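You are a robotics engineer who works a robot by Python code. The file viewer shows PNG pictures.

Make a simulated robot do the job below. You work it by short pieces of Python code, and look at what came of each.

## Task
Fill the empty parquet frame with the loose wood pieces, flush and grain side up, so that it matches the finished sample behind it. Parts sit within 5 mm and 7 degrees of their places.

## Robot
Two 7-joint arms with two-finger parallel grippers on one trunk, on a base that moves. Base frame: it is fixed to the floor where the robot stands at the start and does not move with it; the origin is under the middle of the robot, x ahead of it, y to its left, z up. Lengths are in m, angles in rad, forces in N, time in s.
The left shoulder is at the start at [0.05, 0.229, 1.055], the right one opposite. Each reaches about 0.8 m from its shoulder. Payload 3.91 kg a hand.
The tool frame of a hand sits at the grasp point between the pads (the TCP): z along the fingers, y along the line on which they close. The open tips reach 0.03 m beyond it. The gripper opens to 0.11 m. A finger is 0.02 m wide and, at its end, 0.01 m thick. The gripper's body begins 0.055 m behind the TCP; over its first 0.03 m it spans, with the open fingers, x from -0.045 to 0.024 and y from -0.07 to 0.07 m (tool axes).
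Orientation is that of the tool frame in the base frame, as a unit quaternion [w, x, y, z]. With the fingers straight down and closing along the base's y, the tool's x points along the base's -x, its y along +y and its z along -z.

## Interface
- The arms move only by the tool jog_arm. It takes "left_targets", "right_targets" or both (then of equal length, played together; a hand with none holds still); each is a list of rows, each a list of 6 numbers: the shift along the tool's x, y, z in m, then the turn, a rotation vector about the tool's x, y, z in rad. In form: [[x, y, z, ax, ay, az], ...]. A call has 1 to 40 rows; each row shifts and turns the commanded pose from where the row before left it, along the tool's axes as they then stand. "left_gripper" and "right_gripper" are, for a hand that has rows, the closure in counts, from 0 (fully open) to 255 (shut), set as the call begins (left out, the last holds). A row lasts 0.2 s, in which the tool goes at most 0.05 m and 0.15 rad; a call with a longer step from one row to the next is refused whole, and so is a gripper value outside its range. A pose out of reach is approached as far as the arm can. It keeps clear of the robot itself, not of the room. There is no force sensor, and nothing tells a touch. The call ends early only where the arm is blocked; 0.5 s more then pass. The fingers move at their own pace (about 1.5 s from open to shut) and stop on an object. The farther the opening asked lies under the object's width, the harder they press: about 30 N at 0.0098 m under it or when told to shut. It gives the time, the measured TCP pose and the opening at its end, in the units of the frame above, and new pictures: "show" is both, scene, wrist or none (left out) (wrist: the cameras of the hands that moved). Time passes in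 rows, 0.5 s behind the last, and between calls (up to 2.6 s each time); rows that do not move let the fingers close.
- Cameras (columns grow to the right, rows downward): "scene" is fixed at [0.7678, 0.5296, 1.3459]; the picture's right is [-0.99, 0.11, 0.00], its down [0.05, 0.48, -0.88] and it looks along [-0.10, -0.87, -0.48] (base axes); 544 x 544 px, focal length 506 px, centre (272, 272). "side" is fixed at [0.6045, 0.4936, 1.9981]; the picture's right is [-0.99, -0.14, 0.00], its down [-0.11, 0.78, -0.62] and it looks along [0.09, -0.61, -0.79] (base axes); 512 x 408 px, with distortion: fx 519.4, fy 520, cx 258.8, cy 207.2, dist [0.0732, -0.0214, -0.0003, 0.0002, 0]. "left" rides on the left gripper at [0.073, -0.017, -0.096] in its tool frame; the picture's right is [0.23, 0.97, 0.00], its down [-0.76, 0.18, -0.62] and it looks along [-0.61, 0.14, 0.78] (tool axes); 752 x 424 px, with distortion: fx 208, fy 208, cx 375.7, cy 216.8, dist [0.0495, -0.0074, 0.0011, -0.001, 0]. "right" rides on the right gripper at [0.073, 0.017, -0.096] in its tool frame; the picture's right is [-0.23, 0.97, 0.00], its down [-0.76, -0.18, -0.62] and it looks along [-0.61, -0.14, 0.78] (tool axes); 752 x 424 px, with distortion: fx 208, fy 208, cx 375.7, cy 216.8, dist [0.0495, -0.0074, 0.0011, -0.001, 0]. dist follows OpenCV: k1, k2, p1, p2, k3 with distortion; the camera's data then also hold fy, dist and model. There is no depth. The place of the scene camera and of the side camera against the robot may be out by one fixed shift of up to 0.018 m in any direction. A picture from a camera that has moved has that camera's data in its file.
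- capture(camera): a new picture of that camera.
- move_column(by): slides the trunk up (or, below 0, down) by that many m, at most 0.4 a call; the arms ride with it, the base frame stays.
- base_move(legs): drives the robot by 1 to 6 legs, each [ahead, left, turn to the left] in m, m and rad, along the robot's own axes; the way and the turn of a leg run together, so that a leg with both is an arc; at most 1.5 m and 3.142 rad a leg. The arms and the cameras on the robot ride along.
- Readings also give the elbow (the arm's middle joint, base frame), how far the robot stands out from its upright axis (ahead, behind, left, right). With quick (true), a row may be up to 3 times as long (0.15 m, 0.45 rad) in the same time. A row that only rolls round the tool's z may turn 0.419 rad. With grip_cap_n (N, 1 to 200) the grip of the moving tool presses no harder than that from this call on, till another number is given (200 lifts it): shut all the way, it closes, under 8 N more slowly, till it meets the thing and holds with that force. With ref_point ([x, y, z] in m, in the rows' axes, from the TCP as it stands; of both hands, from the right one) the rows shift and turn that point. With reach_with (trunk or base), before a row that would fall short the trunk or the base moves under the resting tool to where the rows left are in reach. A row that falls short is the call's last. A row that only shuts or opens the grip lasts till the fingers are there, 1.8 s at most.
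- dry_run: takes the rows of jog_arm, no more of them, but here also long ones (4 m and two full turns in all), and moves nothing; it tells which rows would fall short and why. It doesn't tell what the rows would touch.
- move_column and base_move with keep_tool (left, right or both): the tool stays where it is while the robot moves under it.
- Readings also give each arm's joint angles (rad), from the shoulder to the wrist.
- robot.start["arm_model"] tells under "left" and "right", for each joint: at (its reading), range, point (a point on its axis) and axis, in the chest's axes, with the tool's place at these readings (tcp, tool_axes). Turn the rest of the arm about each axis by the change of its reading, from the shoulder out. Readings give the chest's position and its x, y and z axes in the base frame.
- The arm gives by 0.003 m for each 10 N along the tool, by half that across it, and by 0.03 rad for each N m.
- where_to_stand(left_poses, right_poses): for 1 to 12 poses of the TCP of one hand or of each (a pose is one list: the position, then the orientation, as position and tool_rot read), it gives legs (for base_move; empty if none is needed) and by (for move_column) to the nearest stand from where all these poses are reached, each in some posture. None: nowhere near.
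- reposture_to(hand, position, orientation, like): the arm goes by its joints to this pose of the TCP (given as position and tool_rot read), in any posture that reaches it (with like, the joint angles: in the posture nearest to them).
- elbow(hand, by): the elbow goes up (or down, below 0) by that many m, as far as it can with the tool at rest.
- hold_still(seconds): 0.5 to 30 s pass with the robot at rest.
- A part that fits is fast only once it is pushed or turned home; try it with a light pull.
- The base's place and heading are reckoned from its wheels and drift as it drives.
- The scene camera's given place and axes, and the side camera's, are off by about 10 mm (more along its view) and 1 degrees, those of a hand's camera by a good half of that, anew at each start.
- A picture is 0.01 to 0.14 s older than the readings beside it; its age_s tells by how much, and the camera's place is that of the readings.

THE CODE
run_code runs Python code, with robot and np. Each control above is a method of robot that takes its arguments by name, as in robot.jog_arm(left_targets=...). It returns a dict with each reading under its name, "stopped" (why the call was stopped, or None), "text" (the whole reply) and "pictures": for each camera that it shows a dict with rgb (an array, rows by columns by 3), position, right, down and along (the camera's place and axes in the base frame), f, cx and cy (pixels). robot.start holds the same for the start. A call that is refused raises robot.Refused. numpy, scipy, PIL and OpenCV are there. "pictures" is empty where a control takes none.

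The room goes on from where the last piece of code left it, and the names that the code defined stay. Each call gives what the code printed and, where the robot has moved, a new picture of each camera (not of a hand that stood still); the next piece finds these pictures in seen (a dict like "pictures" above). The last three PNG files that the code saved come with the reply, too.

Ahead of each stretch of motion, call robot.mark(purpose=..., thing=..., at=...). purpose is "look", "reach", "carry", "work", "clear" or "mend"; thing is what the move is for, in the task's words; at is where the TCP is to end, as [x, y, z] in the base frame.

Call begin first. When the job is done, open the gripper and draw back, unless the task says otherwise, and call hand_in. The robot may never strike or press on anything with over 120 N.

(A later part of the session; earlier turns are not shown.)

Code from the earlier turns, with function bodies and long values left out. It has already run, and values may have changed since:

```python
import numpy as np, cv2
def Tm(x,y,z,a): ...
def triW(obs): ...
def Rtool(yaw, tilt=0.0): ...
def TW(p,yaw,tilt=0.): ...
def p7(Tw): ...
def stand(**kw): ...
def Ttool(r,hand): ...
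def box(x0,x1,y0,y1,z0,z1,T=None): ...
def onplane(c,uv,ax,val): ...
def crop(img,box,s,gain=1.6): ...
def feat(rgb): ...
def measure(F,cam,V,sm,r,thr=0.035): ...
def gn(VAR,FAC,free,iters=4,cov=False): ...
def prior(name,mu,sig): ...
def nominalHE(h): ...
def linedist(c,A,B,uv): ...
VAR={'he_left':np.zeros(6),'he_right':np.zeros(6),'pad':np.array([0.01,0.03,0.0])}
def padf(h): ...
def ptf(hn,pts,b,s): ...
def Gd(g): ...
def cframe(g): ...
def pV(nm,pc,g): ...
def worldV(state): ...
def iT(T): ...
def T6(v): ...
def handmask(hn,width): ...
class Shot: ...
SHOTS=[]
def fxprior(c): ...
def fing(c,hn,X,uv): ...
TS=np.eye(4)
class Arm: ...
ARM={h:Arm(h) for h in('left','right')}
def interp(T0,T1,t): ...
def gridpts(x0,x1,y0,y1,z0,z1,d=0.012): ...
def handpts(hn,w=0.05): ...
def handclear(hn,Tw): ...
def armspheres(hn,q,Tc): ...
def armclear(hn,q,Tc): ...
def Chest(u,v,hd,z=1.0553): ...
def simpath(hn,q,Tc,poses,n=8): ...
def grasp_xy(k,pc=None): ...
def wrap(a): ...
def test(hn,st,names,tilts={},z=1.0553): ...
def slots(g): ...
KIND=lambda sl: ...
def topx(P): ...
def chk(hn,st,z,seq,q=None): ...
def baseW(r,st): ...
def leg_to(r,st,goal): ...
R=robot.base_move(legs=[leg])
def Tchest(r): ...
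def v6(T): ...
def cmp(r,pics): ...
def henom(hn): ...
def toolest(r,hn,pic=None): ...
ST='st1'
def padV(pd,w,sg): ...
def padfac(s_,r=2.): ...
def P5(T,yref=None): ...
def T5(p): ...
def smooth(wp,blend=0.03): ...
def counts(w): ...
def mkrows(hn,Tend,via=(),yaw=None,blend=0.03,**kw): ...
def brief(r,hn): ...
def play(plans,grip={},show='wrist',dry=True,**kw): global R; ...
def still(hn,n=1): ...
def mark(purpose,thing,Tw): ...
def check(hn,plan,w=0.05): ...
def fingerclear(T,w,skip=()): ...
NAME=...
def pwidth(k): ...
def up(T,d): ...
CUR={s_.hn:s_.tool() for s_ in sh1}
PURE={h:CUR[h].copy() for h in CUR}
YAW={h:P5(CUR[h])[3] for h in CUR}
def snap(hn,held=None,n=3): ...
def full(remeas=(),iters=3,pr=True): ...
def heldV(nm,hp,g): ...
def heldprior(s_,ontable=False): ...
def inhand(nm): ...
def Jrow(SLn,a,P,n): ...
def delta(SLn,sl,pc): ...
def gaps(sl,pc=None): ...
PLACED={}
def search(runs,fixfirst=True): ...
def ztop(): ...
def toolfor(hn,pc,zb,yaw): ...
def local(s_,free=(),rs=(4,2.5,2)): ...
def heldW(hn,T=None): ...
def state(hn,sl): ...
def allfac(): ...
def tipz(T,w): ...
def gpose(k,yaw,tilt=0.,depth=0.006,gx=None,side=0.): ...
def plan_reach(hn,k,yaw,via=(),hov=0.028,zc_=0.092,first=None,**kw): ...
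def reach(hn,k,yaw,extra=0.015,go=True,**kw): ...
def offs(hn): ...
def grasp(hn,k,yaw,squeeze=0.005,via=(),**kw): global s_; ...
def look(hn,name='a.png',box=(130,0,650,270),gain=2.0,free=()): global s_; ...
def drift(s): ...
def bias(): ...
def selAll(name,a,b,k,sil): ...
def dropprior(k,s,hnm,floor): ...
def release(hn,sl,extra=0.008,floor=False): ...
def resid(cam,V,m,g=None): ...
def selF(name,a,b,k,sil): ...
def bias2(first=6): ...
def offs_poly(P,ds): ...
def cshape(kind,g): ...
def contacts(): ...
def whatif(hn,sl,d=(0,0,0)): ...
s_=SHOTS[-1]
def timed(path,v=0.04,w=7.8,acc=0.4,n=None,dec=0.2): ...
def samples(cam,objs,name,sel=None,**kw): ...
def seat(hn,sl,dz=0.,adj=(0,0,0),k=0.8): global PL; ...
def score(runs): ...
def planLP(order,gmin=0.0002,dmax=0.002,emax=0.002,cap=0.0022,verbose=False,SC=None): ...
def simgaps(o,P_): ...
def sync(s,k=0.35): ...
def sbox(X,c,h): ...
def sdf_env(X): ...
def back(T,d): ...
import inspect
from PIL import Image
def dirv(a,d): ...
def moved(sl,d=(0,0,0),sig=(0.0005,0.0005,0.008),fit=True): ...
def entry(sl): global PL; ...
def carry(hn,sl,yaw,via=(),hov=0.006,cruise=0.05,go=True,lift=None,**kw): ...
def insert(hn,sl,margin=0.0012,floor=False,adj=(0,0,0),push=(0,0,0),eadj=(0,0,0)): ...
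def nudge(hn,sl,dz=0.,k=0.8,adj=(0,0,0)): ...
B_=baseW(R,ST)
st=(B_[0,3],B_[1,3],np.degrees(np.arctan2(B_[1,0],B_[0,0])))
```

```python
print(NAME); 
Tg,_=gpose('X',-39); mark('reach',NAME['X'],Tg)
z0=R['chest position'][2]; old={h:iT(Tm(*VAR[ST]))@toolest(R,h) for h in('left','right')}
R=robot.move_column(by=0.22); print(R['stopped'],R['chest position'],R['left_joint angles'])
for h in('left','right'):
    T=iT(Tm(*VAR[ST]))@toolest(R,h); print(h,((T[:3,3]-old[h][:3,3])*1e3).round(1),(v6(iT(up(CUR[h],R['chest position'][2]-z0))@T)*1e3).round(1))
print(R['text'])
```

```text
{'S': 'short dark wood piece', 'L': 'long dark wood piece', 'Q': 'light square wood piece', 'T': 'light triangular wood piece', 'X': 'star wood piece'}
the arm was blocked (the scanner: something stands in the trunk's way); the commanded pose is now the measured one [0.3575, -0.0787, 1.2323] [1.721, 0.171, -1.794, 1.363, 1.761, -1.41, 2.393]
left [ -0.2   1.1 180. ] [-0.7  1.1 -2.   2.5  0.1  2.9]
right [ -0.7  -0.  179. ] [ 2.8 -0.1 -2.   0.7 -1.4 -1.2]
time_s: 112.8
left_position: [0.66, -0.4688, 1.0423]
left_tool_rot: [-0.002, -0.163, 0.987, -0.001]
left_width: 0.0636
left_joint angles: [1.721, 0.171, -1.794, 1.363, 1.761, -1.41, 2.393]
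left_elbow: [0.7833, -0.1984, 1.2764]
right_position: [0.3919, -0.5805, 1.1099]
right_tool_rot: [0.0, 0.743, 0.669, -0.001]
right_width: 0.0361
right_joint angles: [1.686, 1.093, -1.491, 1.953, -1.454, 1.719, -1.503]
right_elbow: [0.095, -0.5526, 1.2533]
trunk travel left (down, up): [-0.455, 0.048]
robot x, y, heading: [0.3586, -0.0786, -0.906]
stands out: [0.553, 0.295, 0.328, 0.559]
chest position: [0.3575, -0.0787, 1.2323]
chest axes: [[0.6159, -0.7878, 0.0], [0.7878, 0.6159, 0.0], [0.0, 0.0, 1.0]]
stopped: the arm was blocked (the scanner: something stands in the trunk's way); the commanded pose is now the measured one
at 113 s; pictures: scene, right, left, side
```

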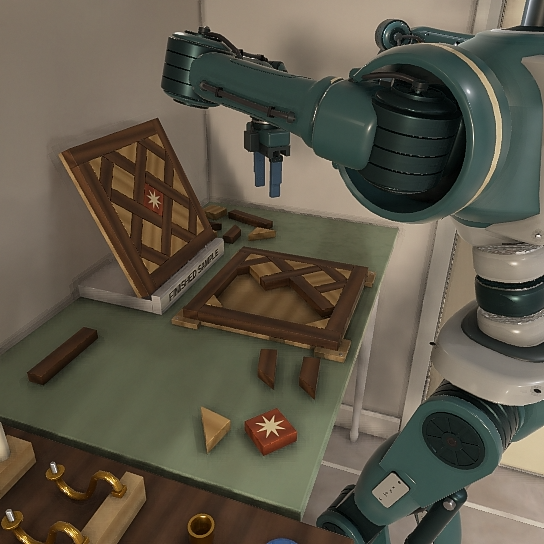

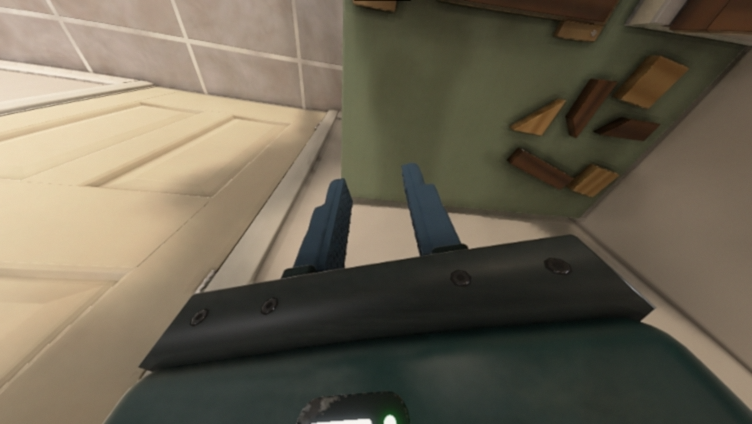

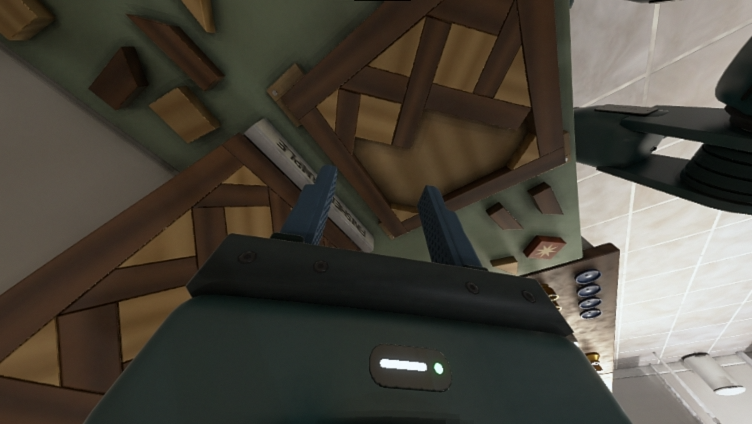

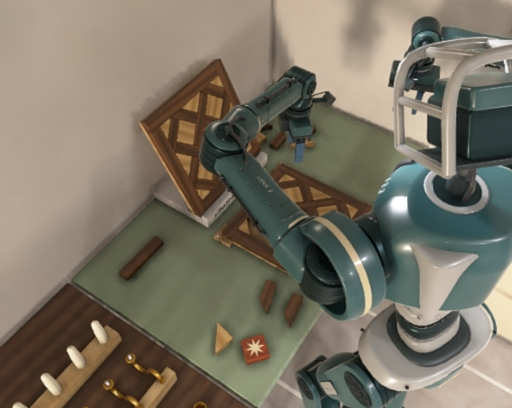

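```python
def resetarm(h):
    T=iT(Tm(*VAR[ST]))@toolest(R,h); CUR[h]=T.copy(); PURE[h]=T.copy(); YAW[h]=P5(T,YAW[h])[3]
    for o in SHOTS:
        if o.hn==h and hasattr(o,'pure'): del o.pure
for h in('left','right'): resetarm(h)
RP=['S5','S6','L3','Q2','Q4','T3']; old={k:VAR[k].copy() for k in RP}
look('right',name='a.png',box=(420,0,752,240),free=RP); sR=s_
look('left',name='b.png',box=(0,0,620,300),free=RP+list(PLACED.values()))
for k in RP: print(k,VAR[k].round(4),((VAR[k]-old[k])*1e3).round(1))
print(ARM['left'].lim.round(2))
```

```text
(1, 0.0) noise [0. 0. 0. 0. 0. 0.] 
(472, 0.1) noise [ 0.5 -0.5  0.4 -0.6  1.6  0.3] 
drift {'T4f': (0.0, -0.1, -1.5), 'Q3f': (0.1, 0.1, -0.9), 'L4f': (0.1, 0.1, 2.6), 'L2f': (-0.1, 0.4, 7.2), 'T1ff': (-0.1, -0.0, -2.9), 'Q1f': (0.0, -0.0, 0.1)}
S5 [ 0.3285 -0.2705  3.0977] [-0.2  0.  -0.5]
S6 [ 0.2212 -0.2383 -1.5608] [ 0.  0. -0.]
L3 [ 0.2192 -0.3611 -0.3222] [-0.  0. -0.]
Q2 [ 0.3393 -0.3741 -1.7584] [-0.  0. -0.]
Q4 [ 0.2978 -0.209  -0.1576] [-0.1  0.  -0.1]
T3 [ 0.1471 -0.2666 -2.4233] [-0. -0. -0.]
[[-1.15  2.97]
 [-0.4   2.57]
 [-2.57  2.57]
 [ 0.03  2.51]
 [-2.86  2.86]
 [-2.01  2.01]
 [-3.    3.  ]]
at 113 s; pictures: a.png
```

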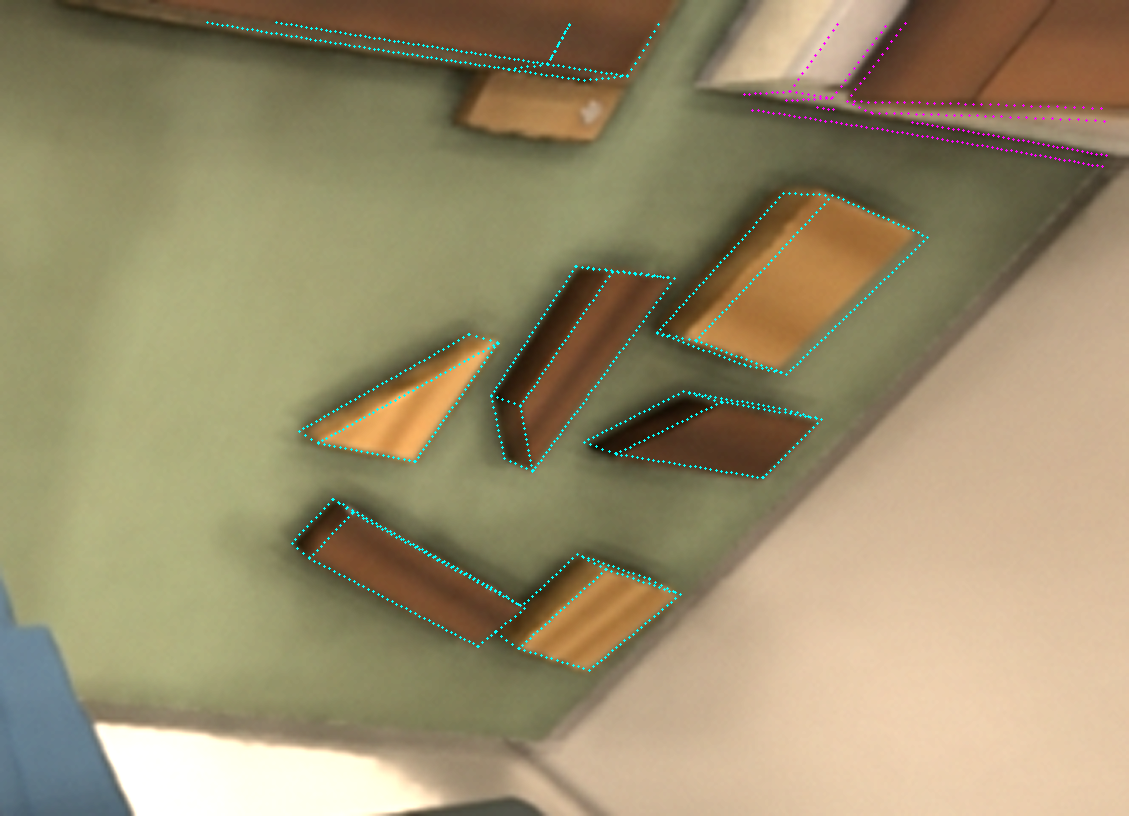

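```python
sL=s_
for r_ in (5,3,2):
    sR.meas(r_,maxd=0.7); sL.meas(r_,maxd=0.5); gn(VAR,allfac(),[sR.id,sL.id]+RP)
print(sR.rms(),sL.rms())
for k in RP: print(k,VAR[k].round(4),np.degrees(VAR[k][2]).round(1),((VAR[k]-old[k])*1e3).round(1),[ (o.id,len(o.M[k][0])) for o in SHOTS if k in o.M and len(o.M[k][0])>5])
sR.show('a.png',(480,0,720,220),4.5,2.0); sL.show('b.png',(60,0,400,200),4.,2.2)
```

```text
(243, 0.11) (609, 0.1)
S5 [ 0.3292 -0.2718  3.1079] 178.1 [ 0.5 -1.3  9.6] [('n0', 11), ('n1', 18), ('n51', 11), ('n61', 41), ('n62', 51)]
S6 [ 0.2212 -0.2383 -1.5608] -89.4 [ 0.  0. -0.] [('n0', 15), ('n1', 17), ('n17', 30), ('n18', 10), ('n36', 48), ('n37', 18), ('n38', 19), ('n51', 119), ('n52', 123), ('n53', 123), ('n54', 123), ('n57', 80), ('n58', 76), ('n59', 57), ('n60', 55), ('n61', 50), ('n62', 84)]
L3 [ 0.2192 -0.3611 -0.3223] -18.5 [-0.   0.  -0.1] [('n0', 48), ('n1', 42), ('n3', 11), ('n4', 31), ('n12', 10), ('n17', 164), ('n18', 155), ('n23', 12), ('n28', 88), ('n29', 67), ('n61', 45)]
Q2 [ 0.3392 -0.3745 -1.7679] -101.3 [-0.1 -0.4 -9.5] [('n0', 19), ('n1', 18), ('n61', 33)]
Q4 [ 0.2977 -0.2089 -0.1573] -9.0 [-0.2  0.   0.2] [('n36', 23), ('n37', 25), ('n38', 22), ('n51', 34), ('n52', 25), ('n53', 26), ('n54', 27), ('n57', 31), ('n58', 28), ('n59', 29), ('n60', 26), ('n61', 30), ('n62', 27)]
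T3 [ 0.1471 -0.2666 -2.4233] -138.8 [-0. -0. -0.] [('n0', 29), ('n1', 21), ('n4', 37), ('n17', 122), ('n18', 148), ('n28', 110), ('n29', 74), ('n36', 15), ('n51', 14), ('n52', 19), ('n53', 19), ('n54', 18), ('n57', 11), ('n58', 11), ('n61', 40), ('n62', 23)]
at 113 s; pictures: a.png, b.png
```

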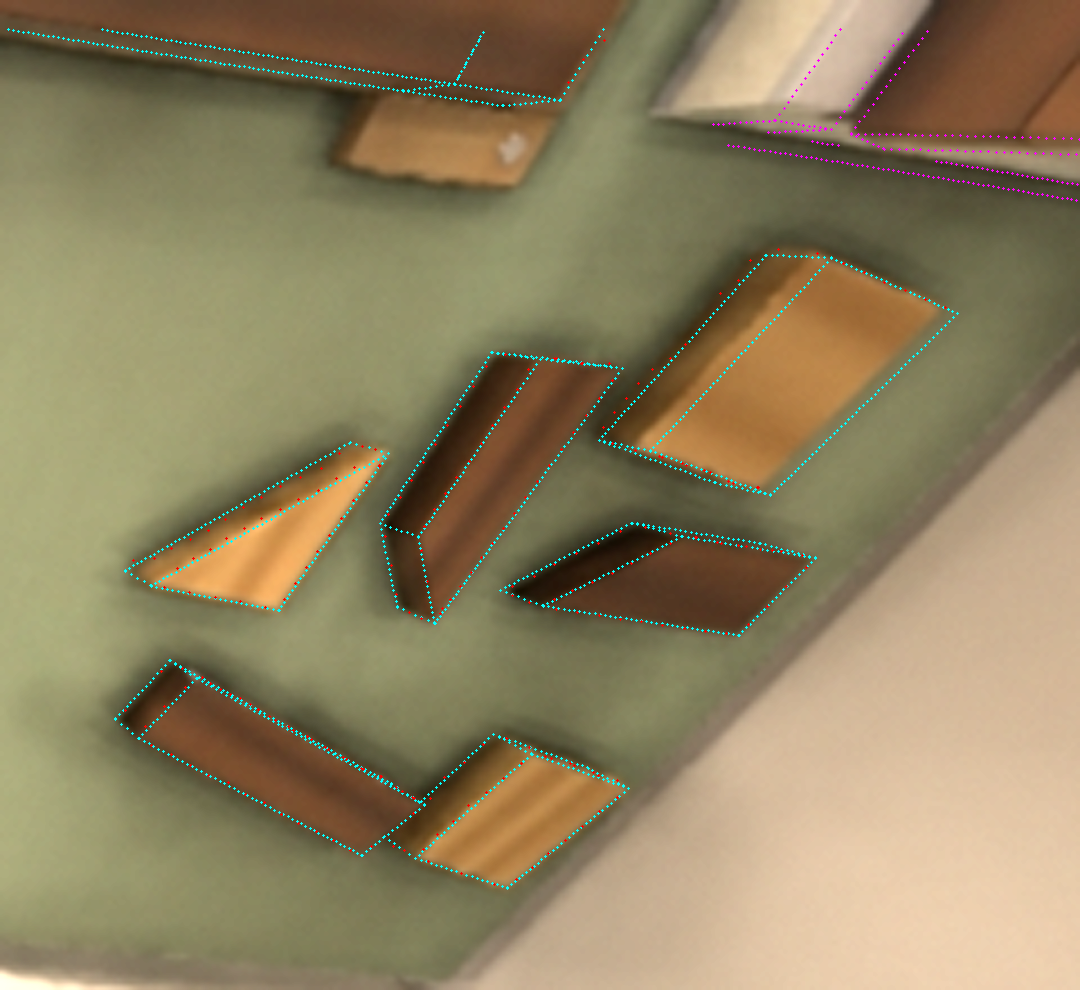

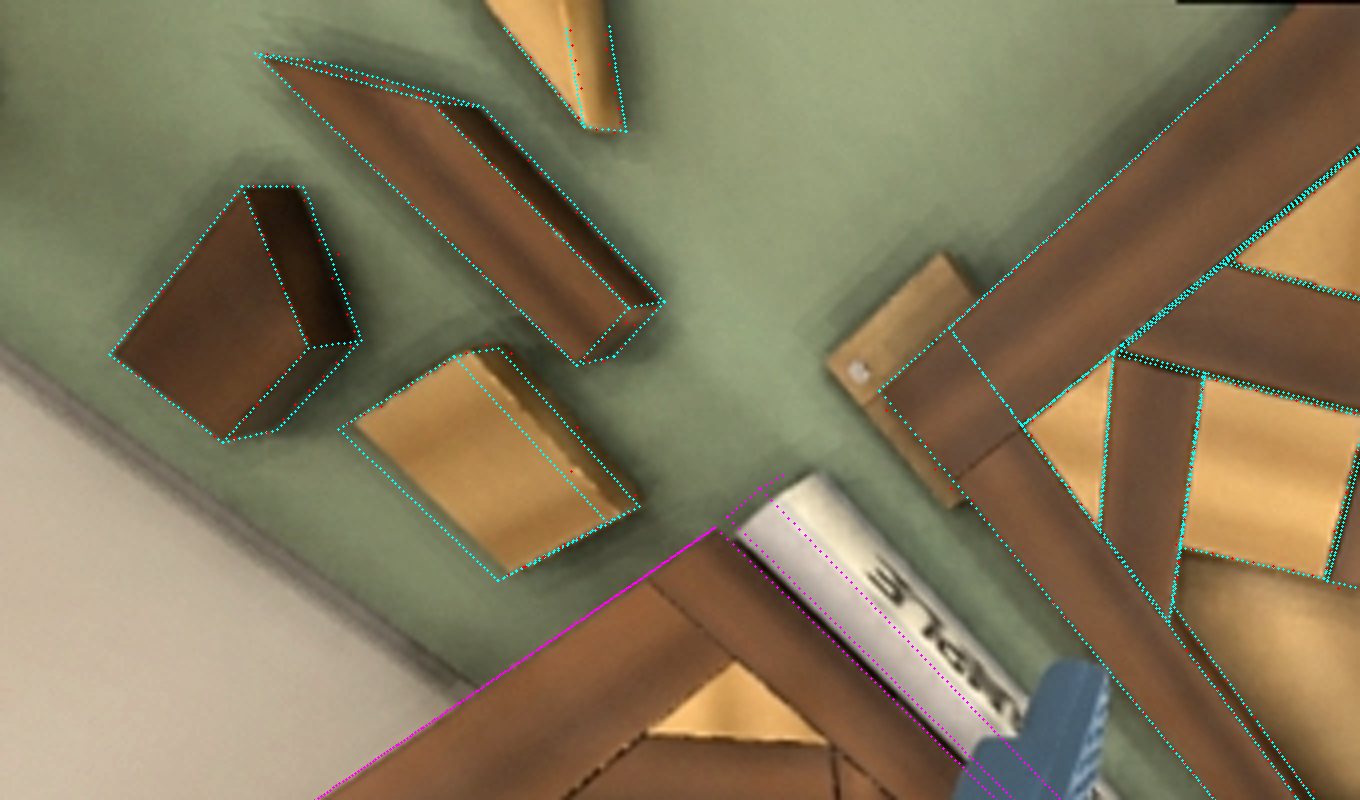

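```python
VAR['Q4'][0]-=0.004
Ls=[o for o in SHOTS if 'Q4' in o.M and len(o.M['Q4'][0])>5]
for r_ in (3,2):
    for o in Ls: o.meas(r_,maxd=0.7 if o is sR else 0.45)
    gn(VAR,allfac(),['Q4'])
print(VAR['Q4'],np.degrees(VAR['Q4'][2]),[(o.id,len(o.M['Q4'][0])) for o in Ls])
sL.show('b.png',(60,0,400,200),3.,2.2)
Tc=iT(Tm(*VAR[ST]))@Tchest(R); q0=np.array(R['left_joint angles'])
for k,ys in(('X',(-39,51)),('S4',(-81,)),('T2',(-57,))):
  for y in ys:
    for tl in (0,-10,-15,-20):
        Tg,yy=gpose(k,y,tilt=tl); out=[]
        for hv in(0.05,0.028,0.):
            q,e,cl=simpath('left',q0,Tc,[TW((0.05,0.25,0.12),y,tl),up(Tg,hv)],6); out.append('%.4f'%e)
        print(k,y,tl,out,q.round(2))
```

```text
[ 0.291774   -0.20800384 -0.15536183] -8.901577356866952 [('n36', 55), ('n37', 44), ('n38', 44), ('n51', 92), ('n52', 103), ('n53', 104), ('n54', 103), ('n57', 86), ('n58', 86), ('n59', 71), ('n60', 73), ('n61', 56), ('n62', 57)]
X -39 0 ['0.0248', '0.0095', '0.0001'] [ 1.34  1.57 -2.44  2.47  0.58 -0.98  0.99]
X -39 -10 ['0.0073', '0.0001', '0.0001'] [ 1.32  1.45 -2.32  2.41  0.87 -1.1   0.92]
X -39 -15 ['0.0001', '0.0001', '0.0001'] [ 1.31  1.39 -2.27  2.37  1.   -1.16  0.89]
X -39 -20 ['0.0001', '0.0001', '0.0001'] [ 1.3   1.33 -2.22  2.32  1.12 -1.21  0.86]
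X 51 0 ['0.0248', '0.0095', '0.0001'] [ 1.36  1.57 -2.46  2.47  0.58 -0.98  2.56]
X 51 -10 ['0.0025', '0.0001', '0.0001'] [ 1.32  1.7  -2.34  2.39  0.89 -0.81  2.2 ]
X 51 -15 ['0.0001', '0.0001', '0.0001'] [ 1.29  1.73 -2.29  2.35  1.08 -0.75  2.02]
X 51 -20 ['0.0001', '0.0001', '0.0001'] [ 1.25  1.74 -2.23  2.29  1.29 -0.7   1.82]
S4 -81 0 ['0.0110', '0.0002', '0.0002'] [ 1.25  0.85 -2.22  2.42  0.7  -1.22  0.86]
S4 -81 -10 ['0.0002', '0.0002', '0.0002'] [ 1.27  0.71 -2.18  2.34  0.95 -1.33  0.86]
S4 -81 -15 ['0.0001', '0.0001', '0.0001'] [ 1.28  0.65 -2.16  2.29  1.06 -1.38  0.85]
S4 -81 -20 ['0.0002', '0.0002', '0.0002'] [ 1.28  0.59 -2.14  2.24  1.16 -1.43  0.83]
T2 -57 0 ['0.0002', '0.0002', '0.0002'] [ 1.47  1.62 -2.34  2.29  0.91 -0.95  0.34]
T2 -57 -10 ['0.0002', '0.0002', '0.0002'] [ 1.43  1.47 -2.26  2.24  1.04 -1.12  0.39]
T2 -57 -15 ['0.0002', '0.0002', '0.0002'] [ 1.41  1.39 -2.23  2.21  1.11 -1.2   0.41]
T2 -57 -20 ['0.0001', '0.0001', '0.0001'] [ 1.4   1.32 -2.2   2.16  1.18 -1.28  0.42]
at 113 s; pictures: b.png
```

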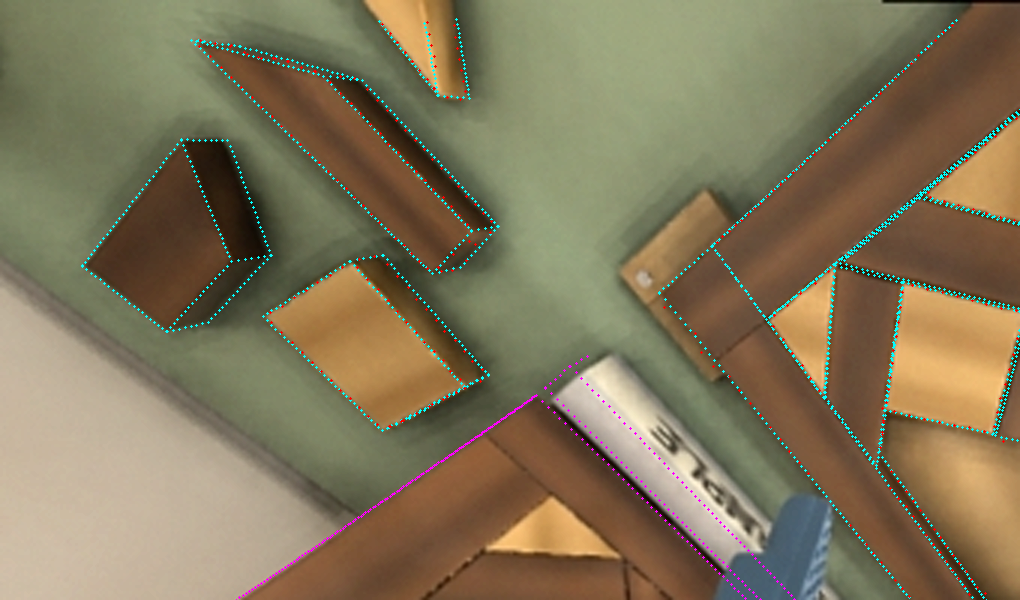

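```python
def rect(o,T,half,n=240):
    c=o.cam if not callable(o.cam) else o.cam()
    g=np.linspace(-half,half,n); A,B=np.meshgrid(g,-g); X=np.stack([A,B,0*A],-1).reshape(-1,3)@T[:3,:3].T+T[:3,3]
    px=c.proj(X) if hasattr(c,'proj') else c(X)
    return px
o=SHOTS[-1]; c=o.cam if not callable(o.cam) else o.cam(); print(type(c),[a for a in dir(c) if not a.startswith('_')])
print(TS.round(3))
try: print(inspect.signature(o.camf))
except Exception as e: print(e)
```

```text
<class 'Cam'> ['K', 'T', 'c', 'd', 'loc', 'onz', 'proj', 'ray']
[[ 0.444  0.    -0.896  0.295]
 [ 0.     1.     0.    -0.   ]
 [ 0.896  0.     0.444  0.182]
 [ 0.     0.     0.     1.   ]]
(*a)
at 113 s; pictures: none, as the robot has not moved
```

```python
def rect(o,T,half,n=260):
    c=o.cam() if callable(o.cam) else o.cam
    g=np.linspace(-half,half,n); A,B=np.meshgrid(g,-g); X=np.stack([A,B,0*A],-1).reshape(-1,3)@T[:3,:3].T+T[:3,3]
    px=np.array(c.proj(X)); px=px[0] if px.ndim==3 else px
    L=(X-c.T[:3,3])@c.T[:3,:3]
    px=px[:,:2].reshape(n,n,2).astype(np.float32); H,W=o.p['rgb'].shape[:2]
    ok=(L[:,2]>0).all() and px.min()>0 and px[...,0].max()<W and px[...,1].max()<H
    if not ok: return None
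    if o.mask is not None:
        m=cv2.remap(np.asarray(o.mask).astype(np.uint8),px[...,0],px[...,1],cv2.INTER_NEAREST)
    else: m=np.zeros(1)
    area=cv2.contourArea(np.array([px[0,0],px[0,-1],px[-1,-1],px[-1,0]]))
    return area,m.mean(),cv2.remap(np.ascontiguousarray(o.p['rgb']),px[...,0],px[...,1],cv2.INTER_CUBIC)
Tsx=TS@Tm(0,0,0,-np.pi/2); Tx=Tm(*VAR['X'][:2],0.02,VAR['X'][2]); rows=[]
for T,h in((Tsx,0.06),(Tx,0.036)):
    L=[]
    for o in SHOTS:
        try: r_=rect(o,T,h)
        except Exception as e: r_=None; err=e
        if r_ is not None: L.append((r_[0],r_[1],o.id,r_[2]))
    print([(int(a),round(float(b),2),c) for a,b,c,_ in L])
    def red(im): 
        c_=im[100:160,100:160].reshape(-1,3).astype(float); return np.ptp(c_[:,1])
    L=[l for l in L if red(l[3])>60]; L.sort(key=lambda l:-l[0]); ims=[l[3] for l in L[:5]]; ims+= [np.zeros((260,260,3),np.uint8)]*(5-len(ims)); rows.append(np.hstack(ims)); print([l[2] for l in L[:5]])
Image.fromarray(np.clip(np.vstack(rows)*1.6,0,255).astype(np.uint8)).save('c.png')
```

```text
[(2012, 0.0, 'n0'), (1426, 0.0, 'n1'), (2880, 0.0, 'n3'), (6134, 0.0, 'n4'), (9305, 0.0, 'n5'), (9593, 0.0, 'n62')]
['n0', 'n1']
[(1868, 0.0, 'n0'), (900, 0.0, 'n1'), (891, 0.03, 'n2'), (576, 0.0, 'n3'), (839, 0.12, 'n36'), (844, 0.01, 'n37'), (846, 0.01, 'n38'), (5539, 1.0, 'n49'), (1030, 1.0, 'n51'), (1031, 0.95, 'n52'), (1023, 0.95, 'n53'), (1020, 0.96, 'n54'), (1041, 0.94, 'n57'), (1041, 0.92, 'n58'), (1041, 0.68, 'n59'), (1042, 0.68, 'n60'), (747, 1.0, 'n62')]
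['n49', 'n0', 'n38', 'n37', 'n36']
at 113 s; pictures: c.png
```

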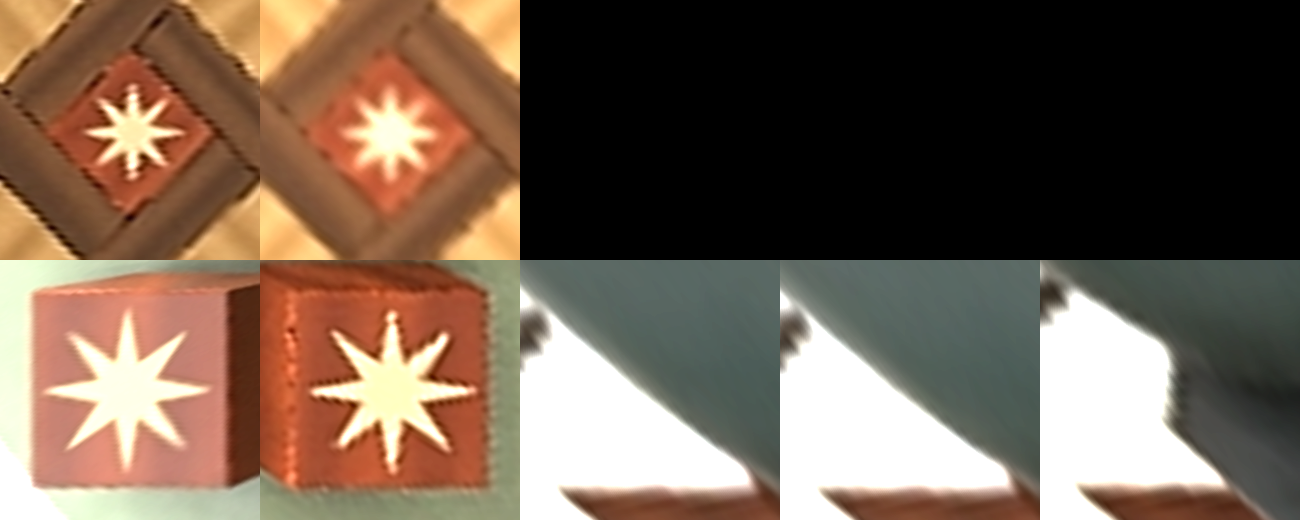

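```python
import copy
ims=[]
for o0,cam in((SHOTS[0],'scene'),(SHOTS[1],'side')):
    o=copy.copy(o0); o.p=dict(o0.p); o.p['rgb']=np.mean([robot.capture(camera=cam)['pictures'][cam]['rgb'] for _ in range(12)],0).astype(np.float32)
    for T,h in((TS@Tm(0,0,0,-np.pi/2+np.pi/4),0.032),(Tx,0.032)):
        im=rect(o,T,h,320)[2]; r=im[...,0]; m=(im[...,0]>1.7*im[...,1]); md=np.median(r[m]); ims.append(np.clip((r-md)/md*500+128,0,255))
o=[q for q in SHOTS if q.id=='n49'][0]; im=rect(o,Tx,0.032,320)[2].astype(float); r=im[...,0]; md=np.median(r[40:280,40:280]); ims.append(np.clip((r-md)/md*900+128,0,255))
Image.fromarray(np.hstack(ims).astype(np.uint8)).save('c.png')
```

```text
at 113 s; pictures: c.png
```

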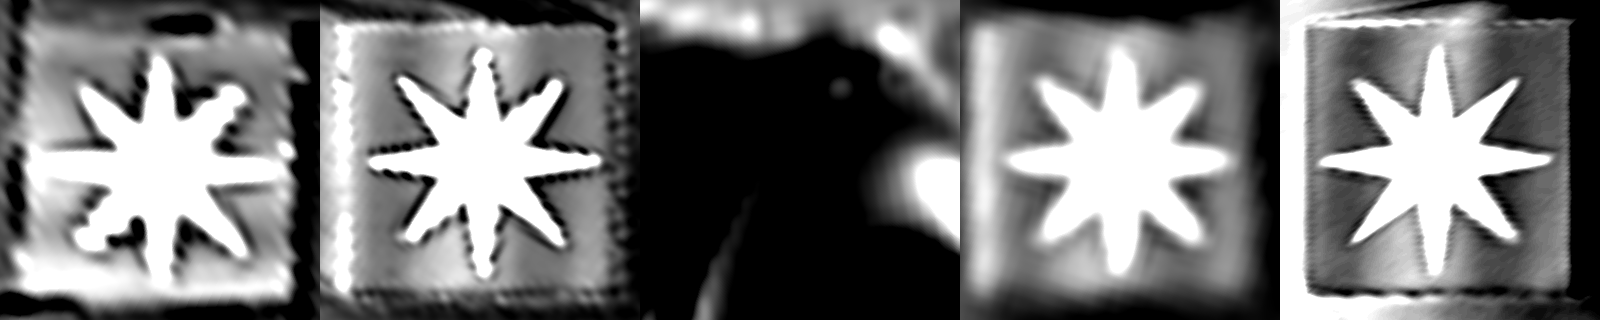

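```python
ims=[]
for o in (SHOTS[0],SHOTS[1]):
    im=rect(o,TS@Tm(0,0,0,-np.pi/4),0.036,400)[2].astype(float); r=im[...,0]; m=(im[...,0]>1.7*im[...,1]); md=np.median(r[m]); ims.append(np.clip((r-md)/md*500+128,0,255))
Image.fromarray(np.hstack(ims).astype(np.uint8)).save('c.png')
kw=dict(tilt=-15,first=None,zc_=0.085)
pl=reach('left','X',51,go=False,**kw)
print(np.array([P5(T) for T in pl[1]]).round(3))
print(robot.dry_run(left_targets=pl[0])['text'])
```

```text
check left 15 rows; err 0.000 q [ 1.46  1.86 -2.34  2.42  1.15 -0.9   1.92] elbow [-0.175  0.646  0.427] arm [0.264 0.397 0.267 0.316 0.172] hand [0.291 0.356 0.194 0.201]
fingers {'X': 0.0075}
[[  0.055  -0.044   0.236  44.973  -0.708]
 [  0.044  -0.014   0.226  45.362  -1.727]
 [  0.029   0.024   0.213  45.85   -3.001]
 [  0.015   0.062   0.2    46.337  -4.275]
 [  0.001   0.1     0.186  46.824  -5.549]
 [ -0.013   0.138   0.173  47.311  -6.822]
 [ -0.027   0.176   0.16   47.798  -8.096]
 [ -0.041   0.214   0.147  48.285  -9.37 ]
 [ -0.055   0.252   0.134  48.772 -10.644]
 [ -0.069   0.29    0.121  49.259 -11.918]
 [ -0.082   0.326   0.108  49.716 -13.115]
 [ -0.092   0.354   0.099  50.076 -14.058]
 [ -0.1     0.374   0.09   50.334 -14.732]
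 [ -0.103   0.382   0.08   50.436 -15.   ]
 [ -0.103   0.382   0.074  50.436 -15.   ]]
every row is in reach
at 113 s; pictures: scene, side, c.png
```

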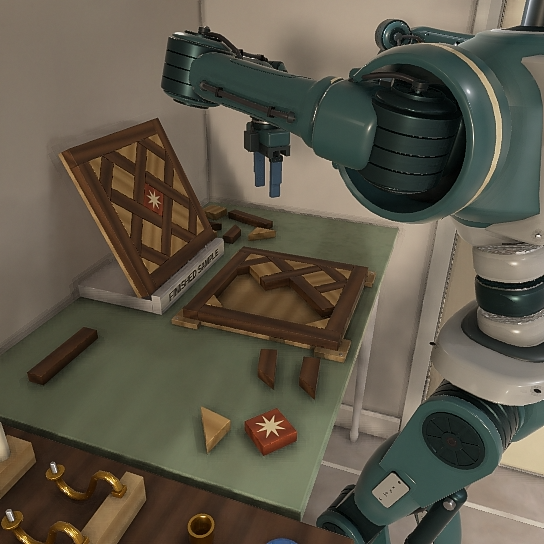

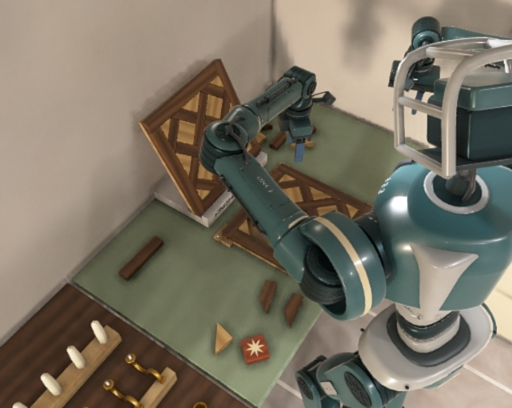

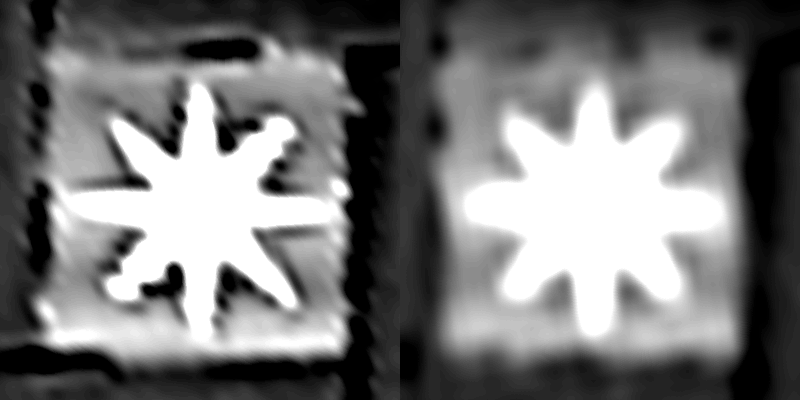

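```python
reach('left','X',51,**kw); look('left',free=['X','T2'],box=(130,0,650,270))
```

```text
check left 15 rows; err 0.000 q [ 1.46  1.86 -2.34  2.42  1.15 -0.9   1.92] elbow [-0.175  0.646  0.427] arm [0.264 0.397 0.267 0.316 0.172] hand [0.291 0.356 0.194 0.201]
fingers {'X': 0.0075}
t 116.2 left stopped None w 0.0706 elbow [-0.155  0.643  0.442] chest z 1.2318 q [ 1.25  1.82 -2.16  2.43  1.15 -0.85  1.97] read-cmd [ 2.6  1.  -1.5 -6.2 -2.7 -6.8]
(216, 0.16) noise [ 0.5  0.2 -0.3  1.   0.8 -1.8]
at 116 s; pictures: scene, left, side, a.png
```

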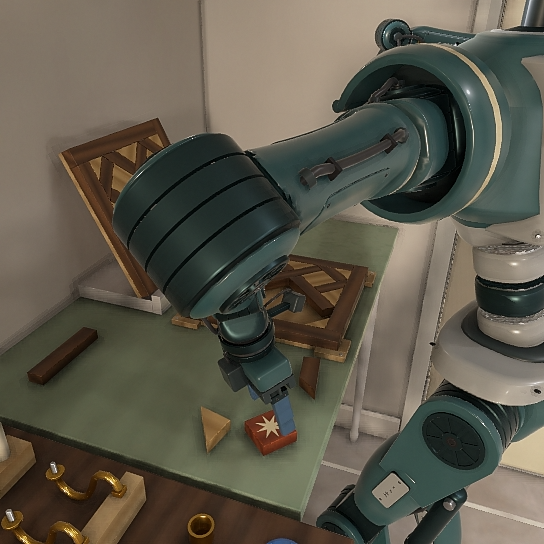

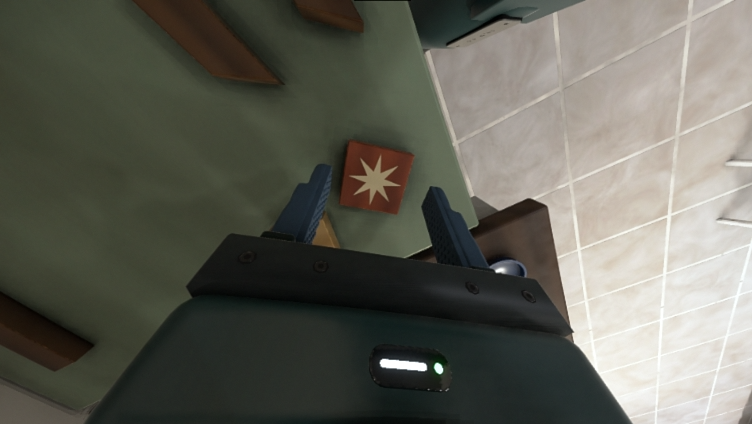

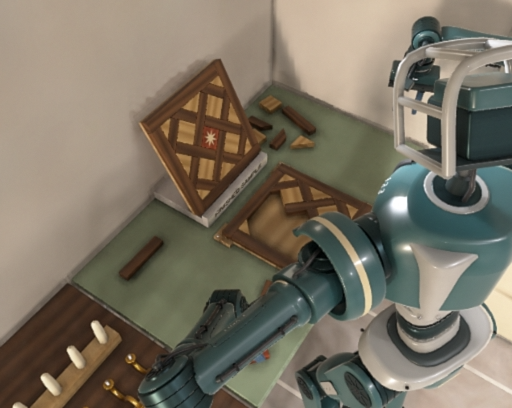

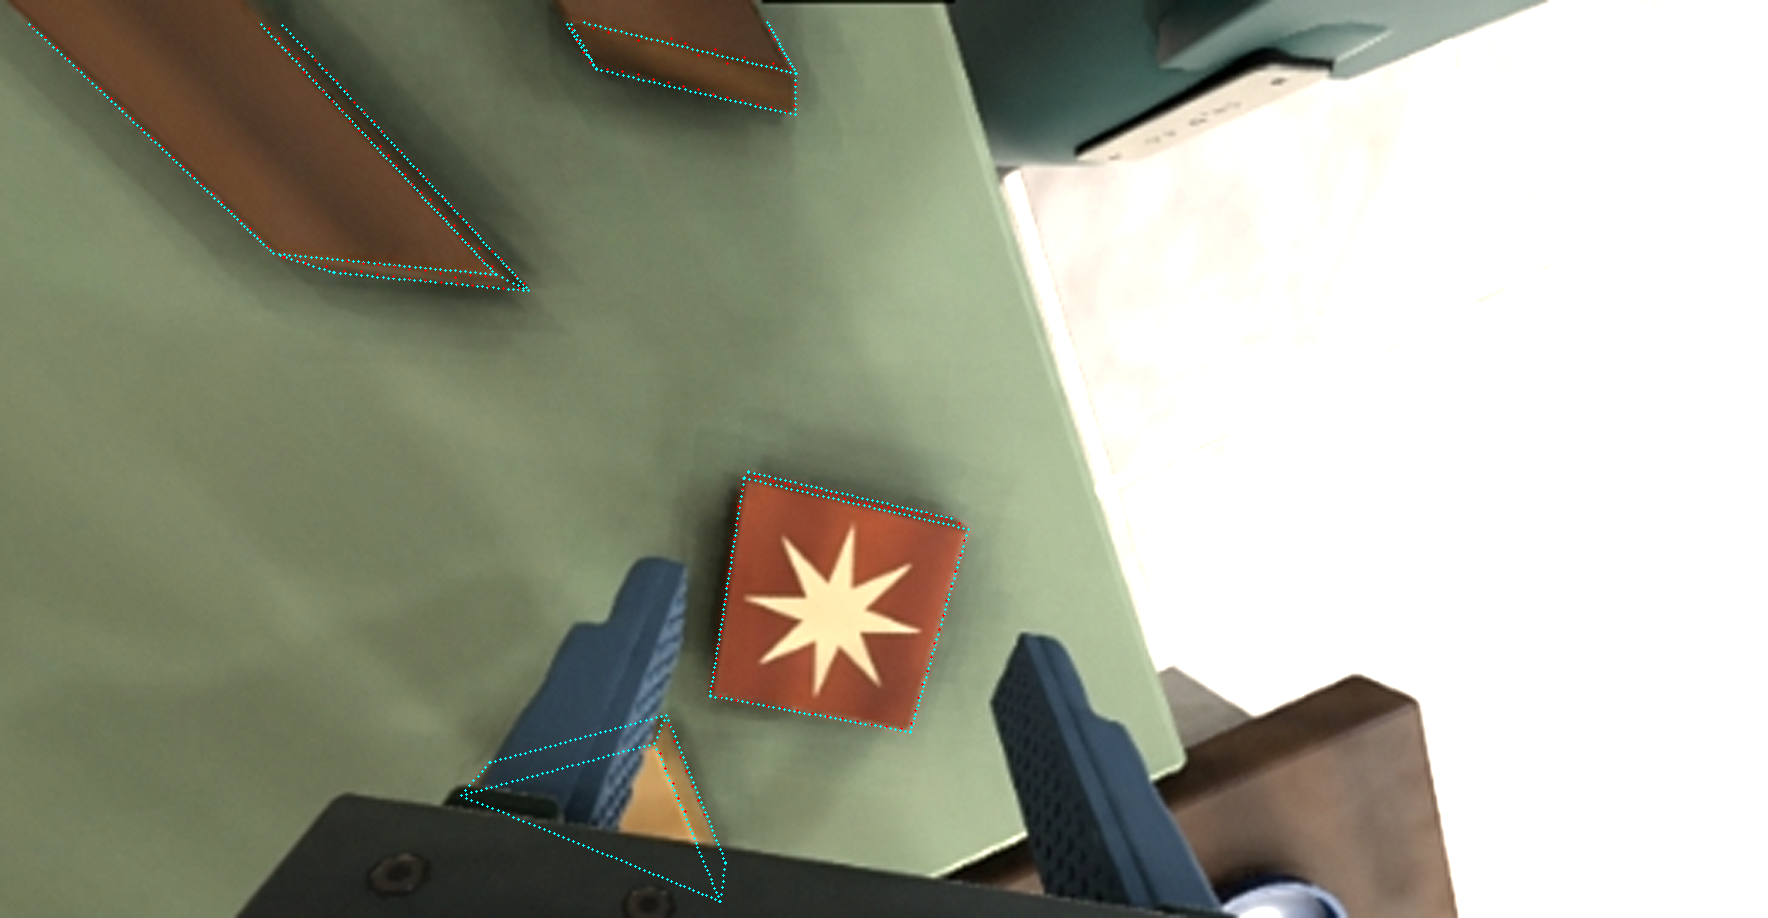

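```python
grasp('left','X',51,tilt=-15,depth=0.008)
pl=carry('left','X',-45,go=False)
```

```text
arm error now [-0.07 -0.03  0.16] [1.7 1.2 3.2]
fingers {'X': 0.0077}
t 117.4 left stopped None w 0.0706 elbow [-0.125  0.631  0.432] chest z 1.2328 q [ 1.14  1.7  -2.17  2.33  1.07 -0.71  2.04] read-cmd [-0.3  0.8  0.2 -2.5  2.3  3.4]
t 118.1 left stopped None w 0.0546 elbow [-0.125  0.631  0.432] chest z 1.2328 q [ 1.14  1.7  -2.17  2.33  1.07 -0.71  2.04] read-cmd [-0.2  0.6  0.3 -2.4  2.1  4.2]
(179, 0.17) in hand pos [-2.07  0.   34.11] x-axis [ 0.     -1.     -0.0007] z-axis [ 0.261   0.0007 -0.9653] width 0.0552
arm error now [ 0.04 -0.77 -0.04] [ 0.2  0.9 -3. ]
clear {'X': 2.2, 'L3': 1.9, 'T0': 2.2, 'B0': 2.2, 'A0': 0.7, 'T3': 2.2, 'B3': 2.2, 'A3': 2.2, 'Q3': 1.2, 'Q0': 1.4, 'L0': 1.2}
entry {'L1': [4.48, 4.37], 'L2': [4.58, 4.42]}
check left 17 rows; err 0.000 q [ 1.35  0.2  -1.83  1.37  1.62 -1.41  0.84] elbow [0.05  0.248 0.362] arm [0.268 0.405 0.209 0.215 0.158] hand [0.325 0.417 0.173 0.151]
piece passes {}
at 118 s; pictures: scene, left, side, b.png
```

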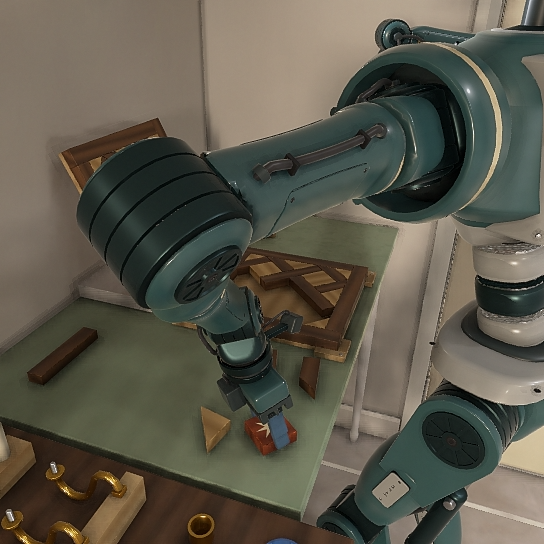

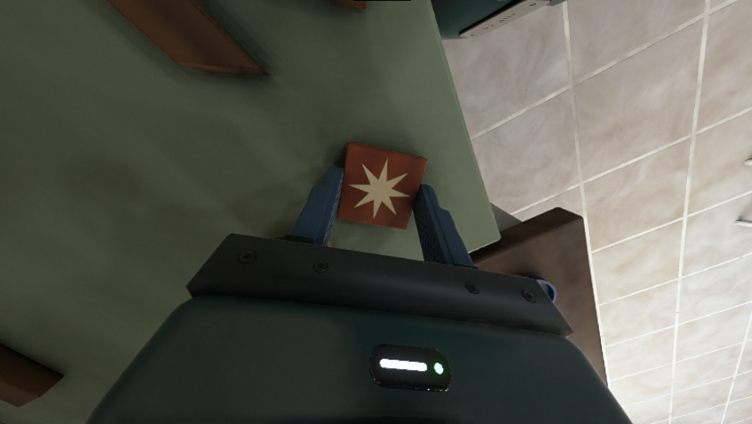

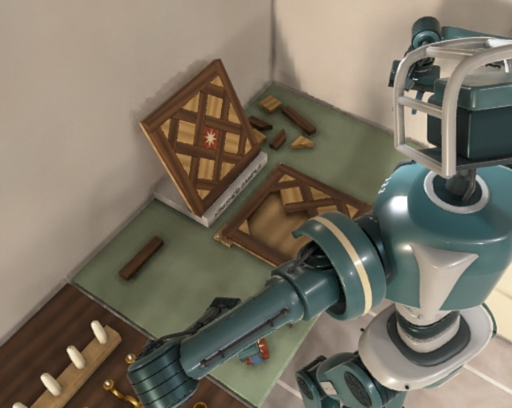

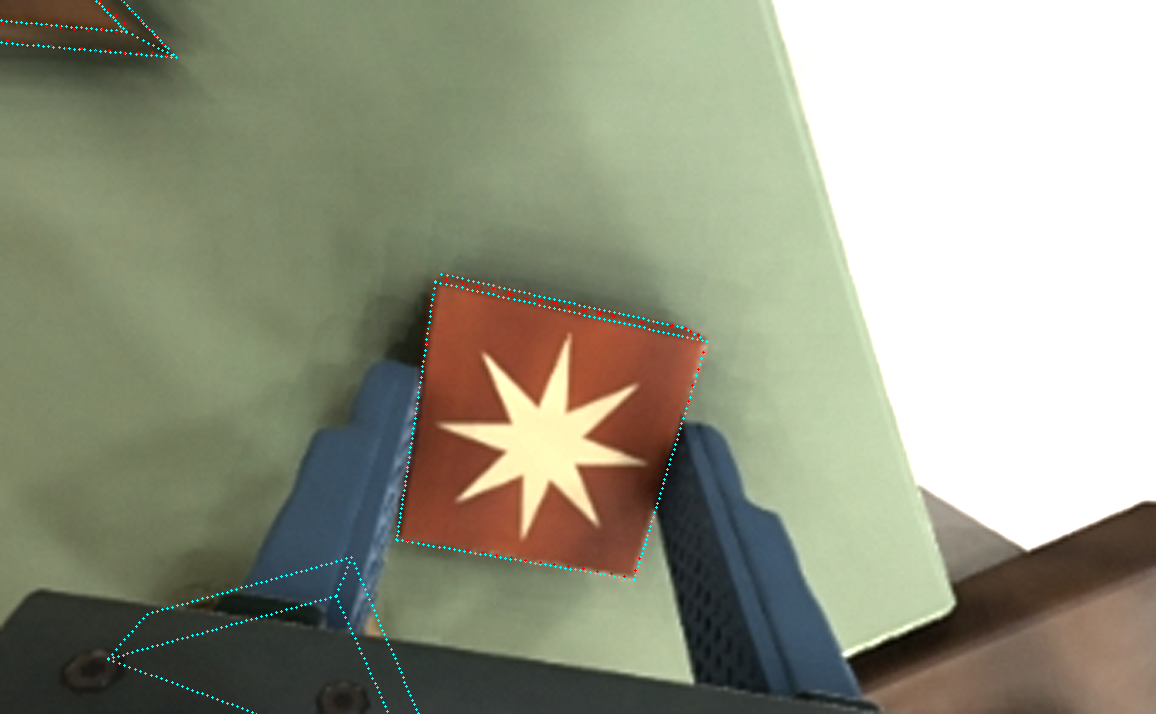

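```python
carry('left','X',-45); look('left',free=list(PLACED.values()),gain=1.6); sync(s_); state('left','X')
```

```text
clear {'X': 2.2, 'L3': 1.9, 'T0': 2.2, 'B0': 2.2, 'A0': 0.7, 'T3': 2.2, 'B3': 2.2, 'A3': 2.2, 'Q3': 1.2, 'Q0': 1.4, 'L0': 1.2}
entry {'L1': [4.48, 4.37], 'L2': [4.58, 4.42]}
check left 17 rows; err 0.000 q [ 1.35  0.2  -1.83  1.37  1.62 -1.41  0.84] elbow [0.05  0.248 0.362] arm [0.268 0.405 0.209 0.215 0.158] hand [0.325 0.417 0.173 0.151]
piece passes {}
t 121.8 left stopped None w 0.0546 elbow [0.05  0.25  0.356] chest z 1.2314 q [ 1.34  0.2  -1.8   1.37  1.6  -1.43  0.85] read-cmd [-0.9 -0.3  0.6  3.5  2.4 -1.6]
(588, 0.1) noise [ 0.3  0.3  0.  -0.   2.1  0.1] in hand pos [-1.9  -0.01 34.1 ] x-axis [-0.0002 -1.     -0.0007] z-axis [ 0.2608  0.0006 -0.9654]
drift {'T4f': (-0.0, 0.3, -1.5), 'Q3f': (-0.1, -0.0, -3.9), 'L4f': (0.0, 0.0, 1.7)}
arm error now [ 0.18 -0.34 -0.23] [0.9 3.9 1.5]
vis-cmd [-0.4 -0.   0.1  2.4  3.4 -0.9] pure(world) [-0.5 -1.7 -0.3] bottom-rim 5.6 tips-rim 16.5 tilt [ 0.0046 -0.0015] {'L1': [4.52, 4.29], 'L2': [4.33, 4.04]}
at 122 s; pictures: scene, left, side, a.png
```

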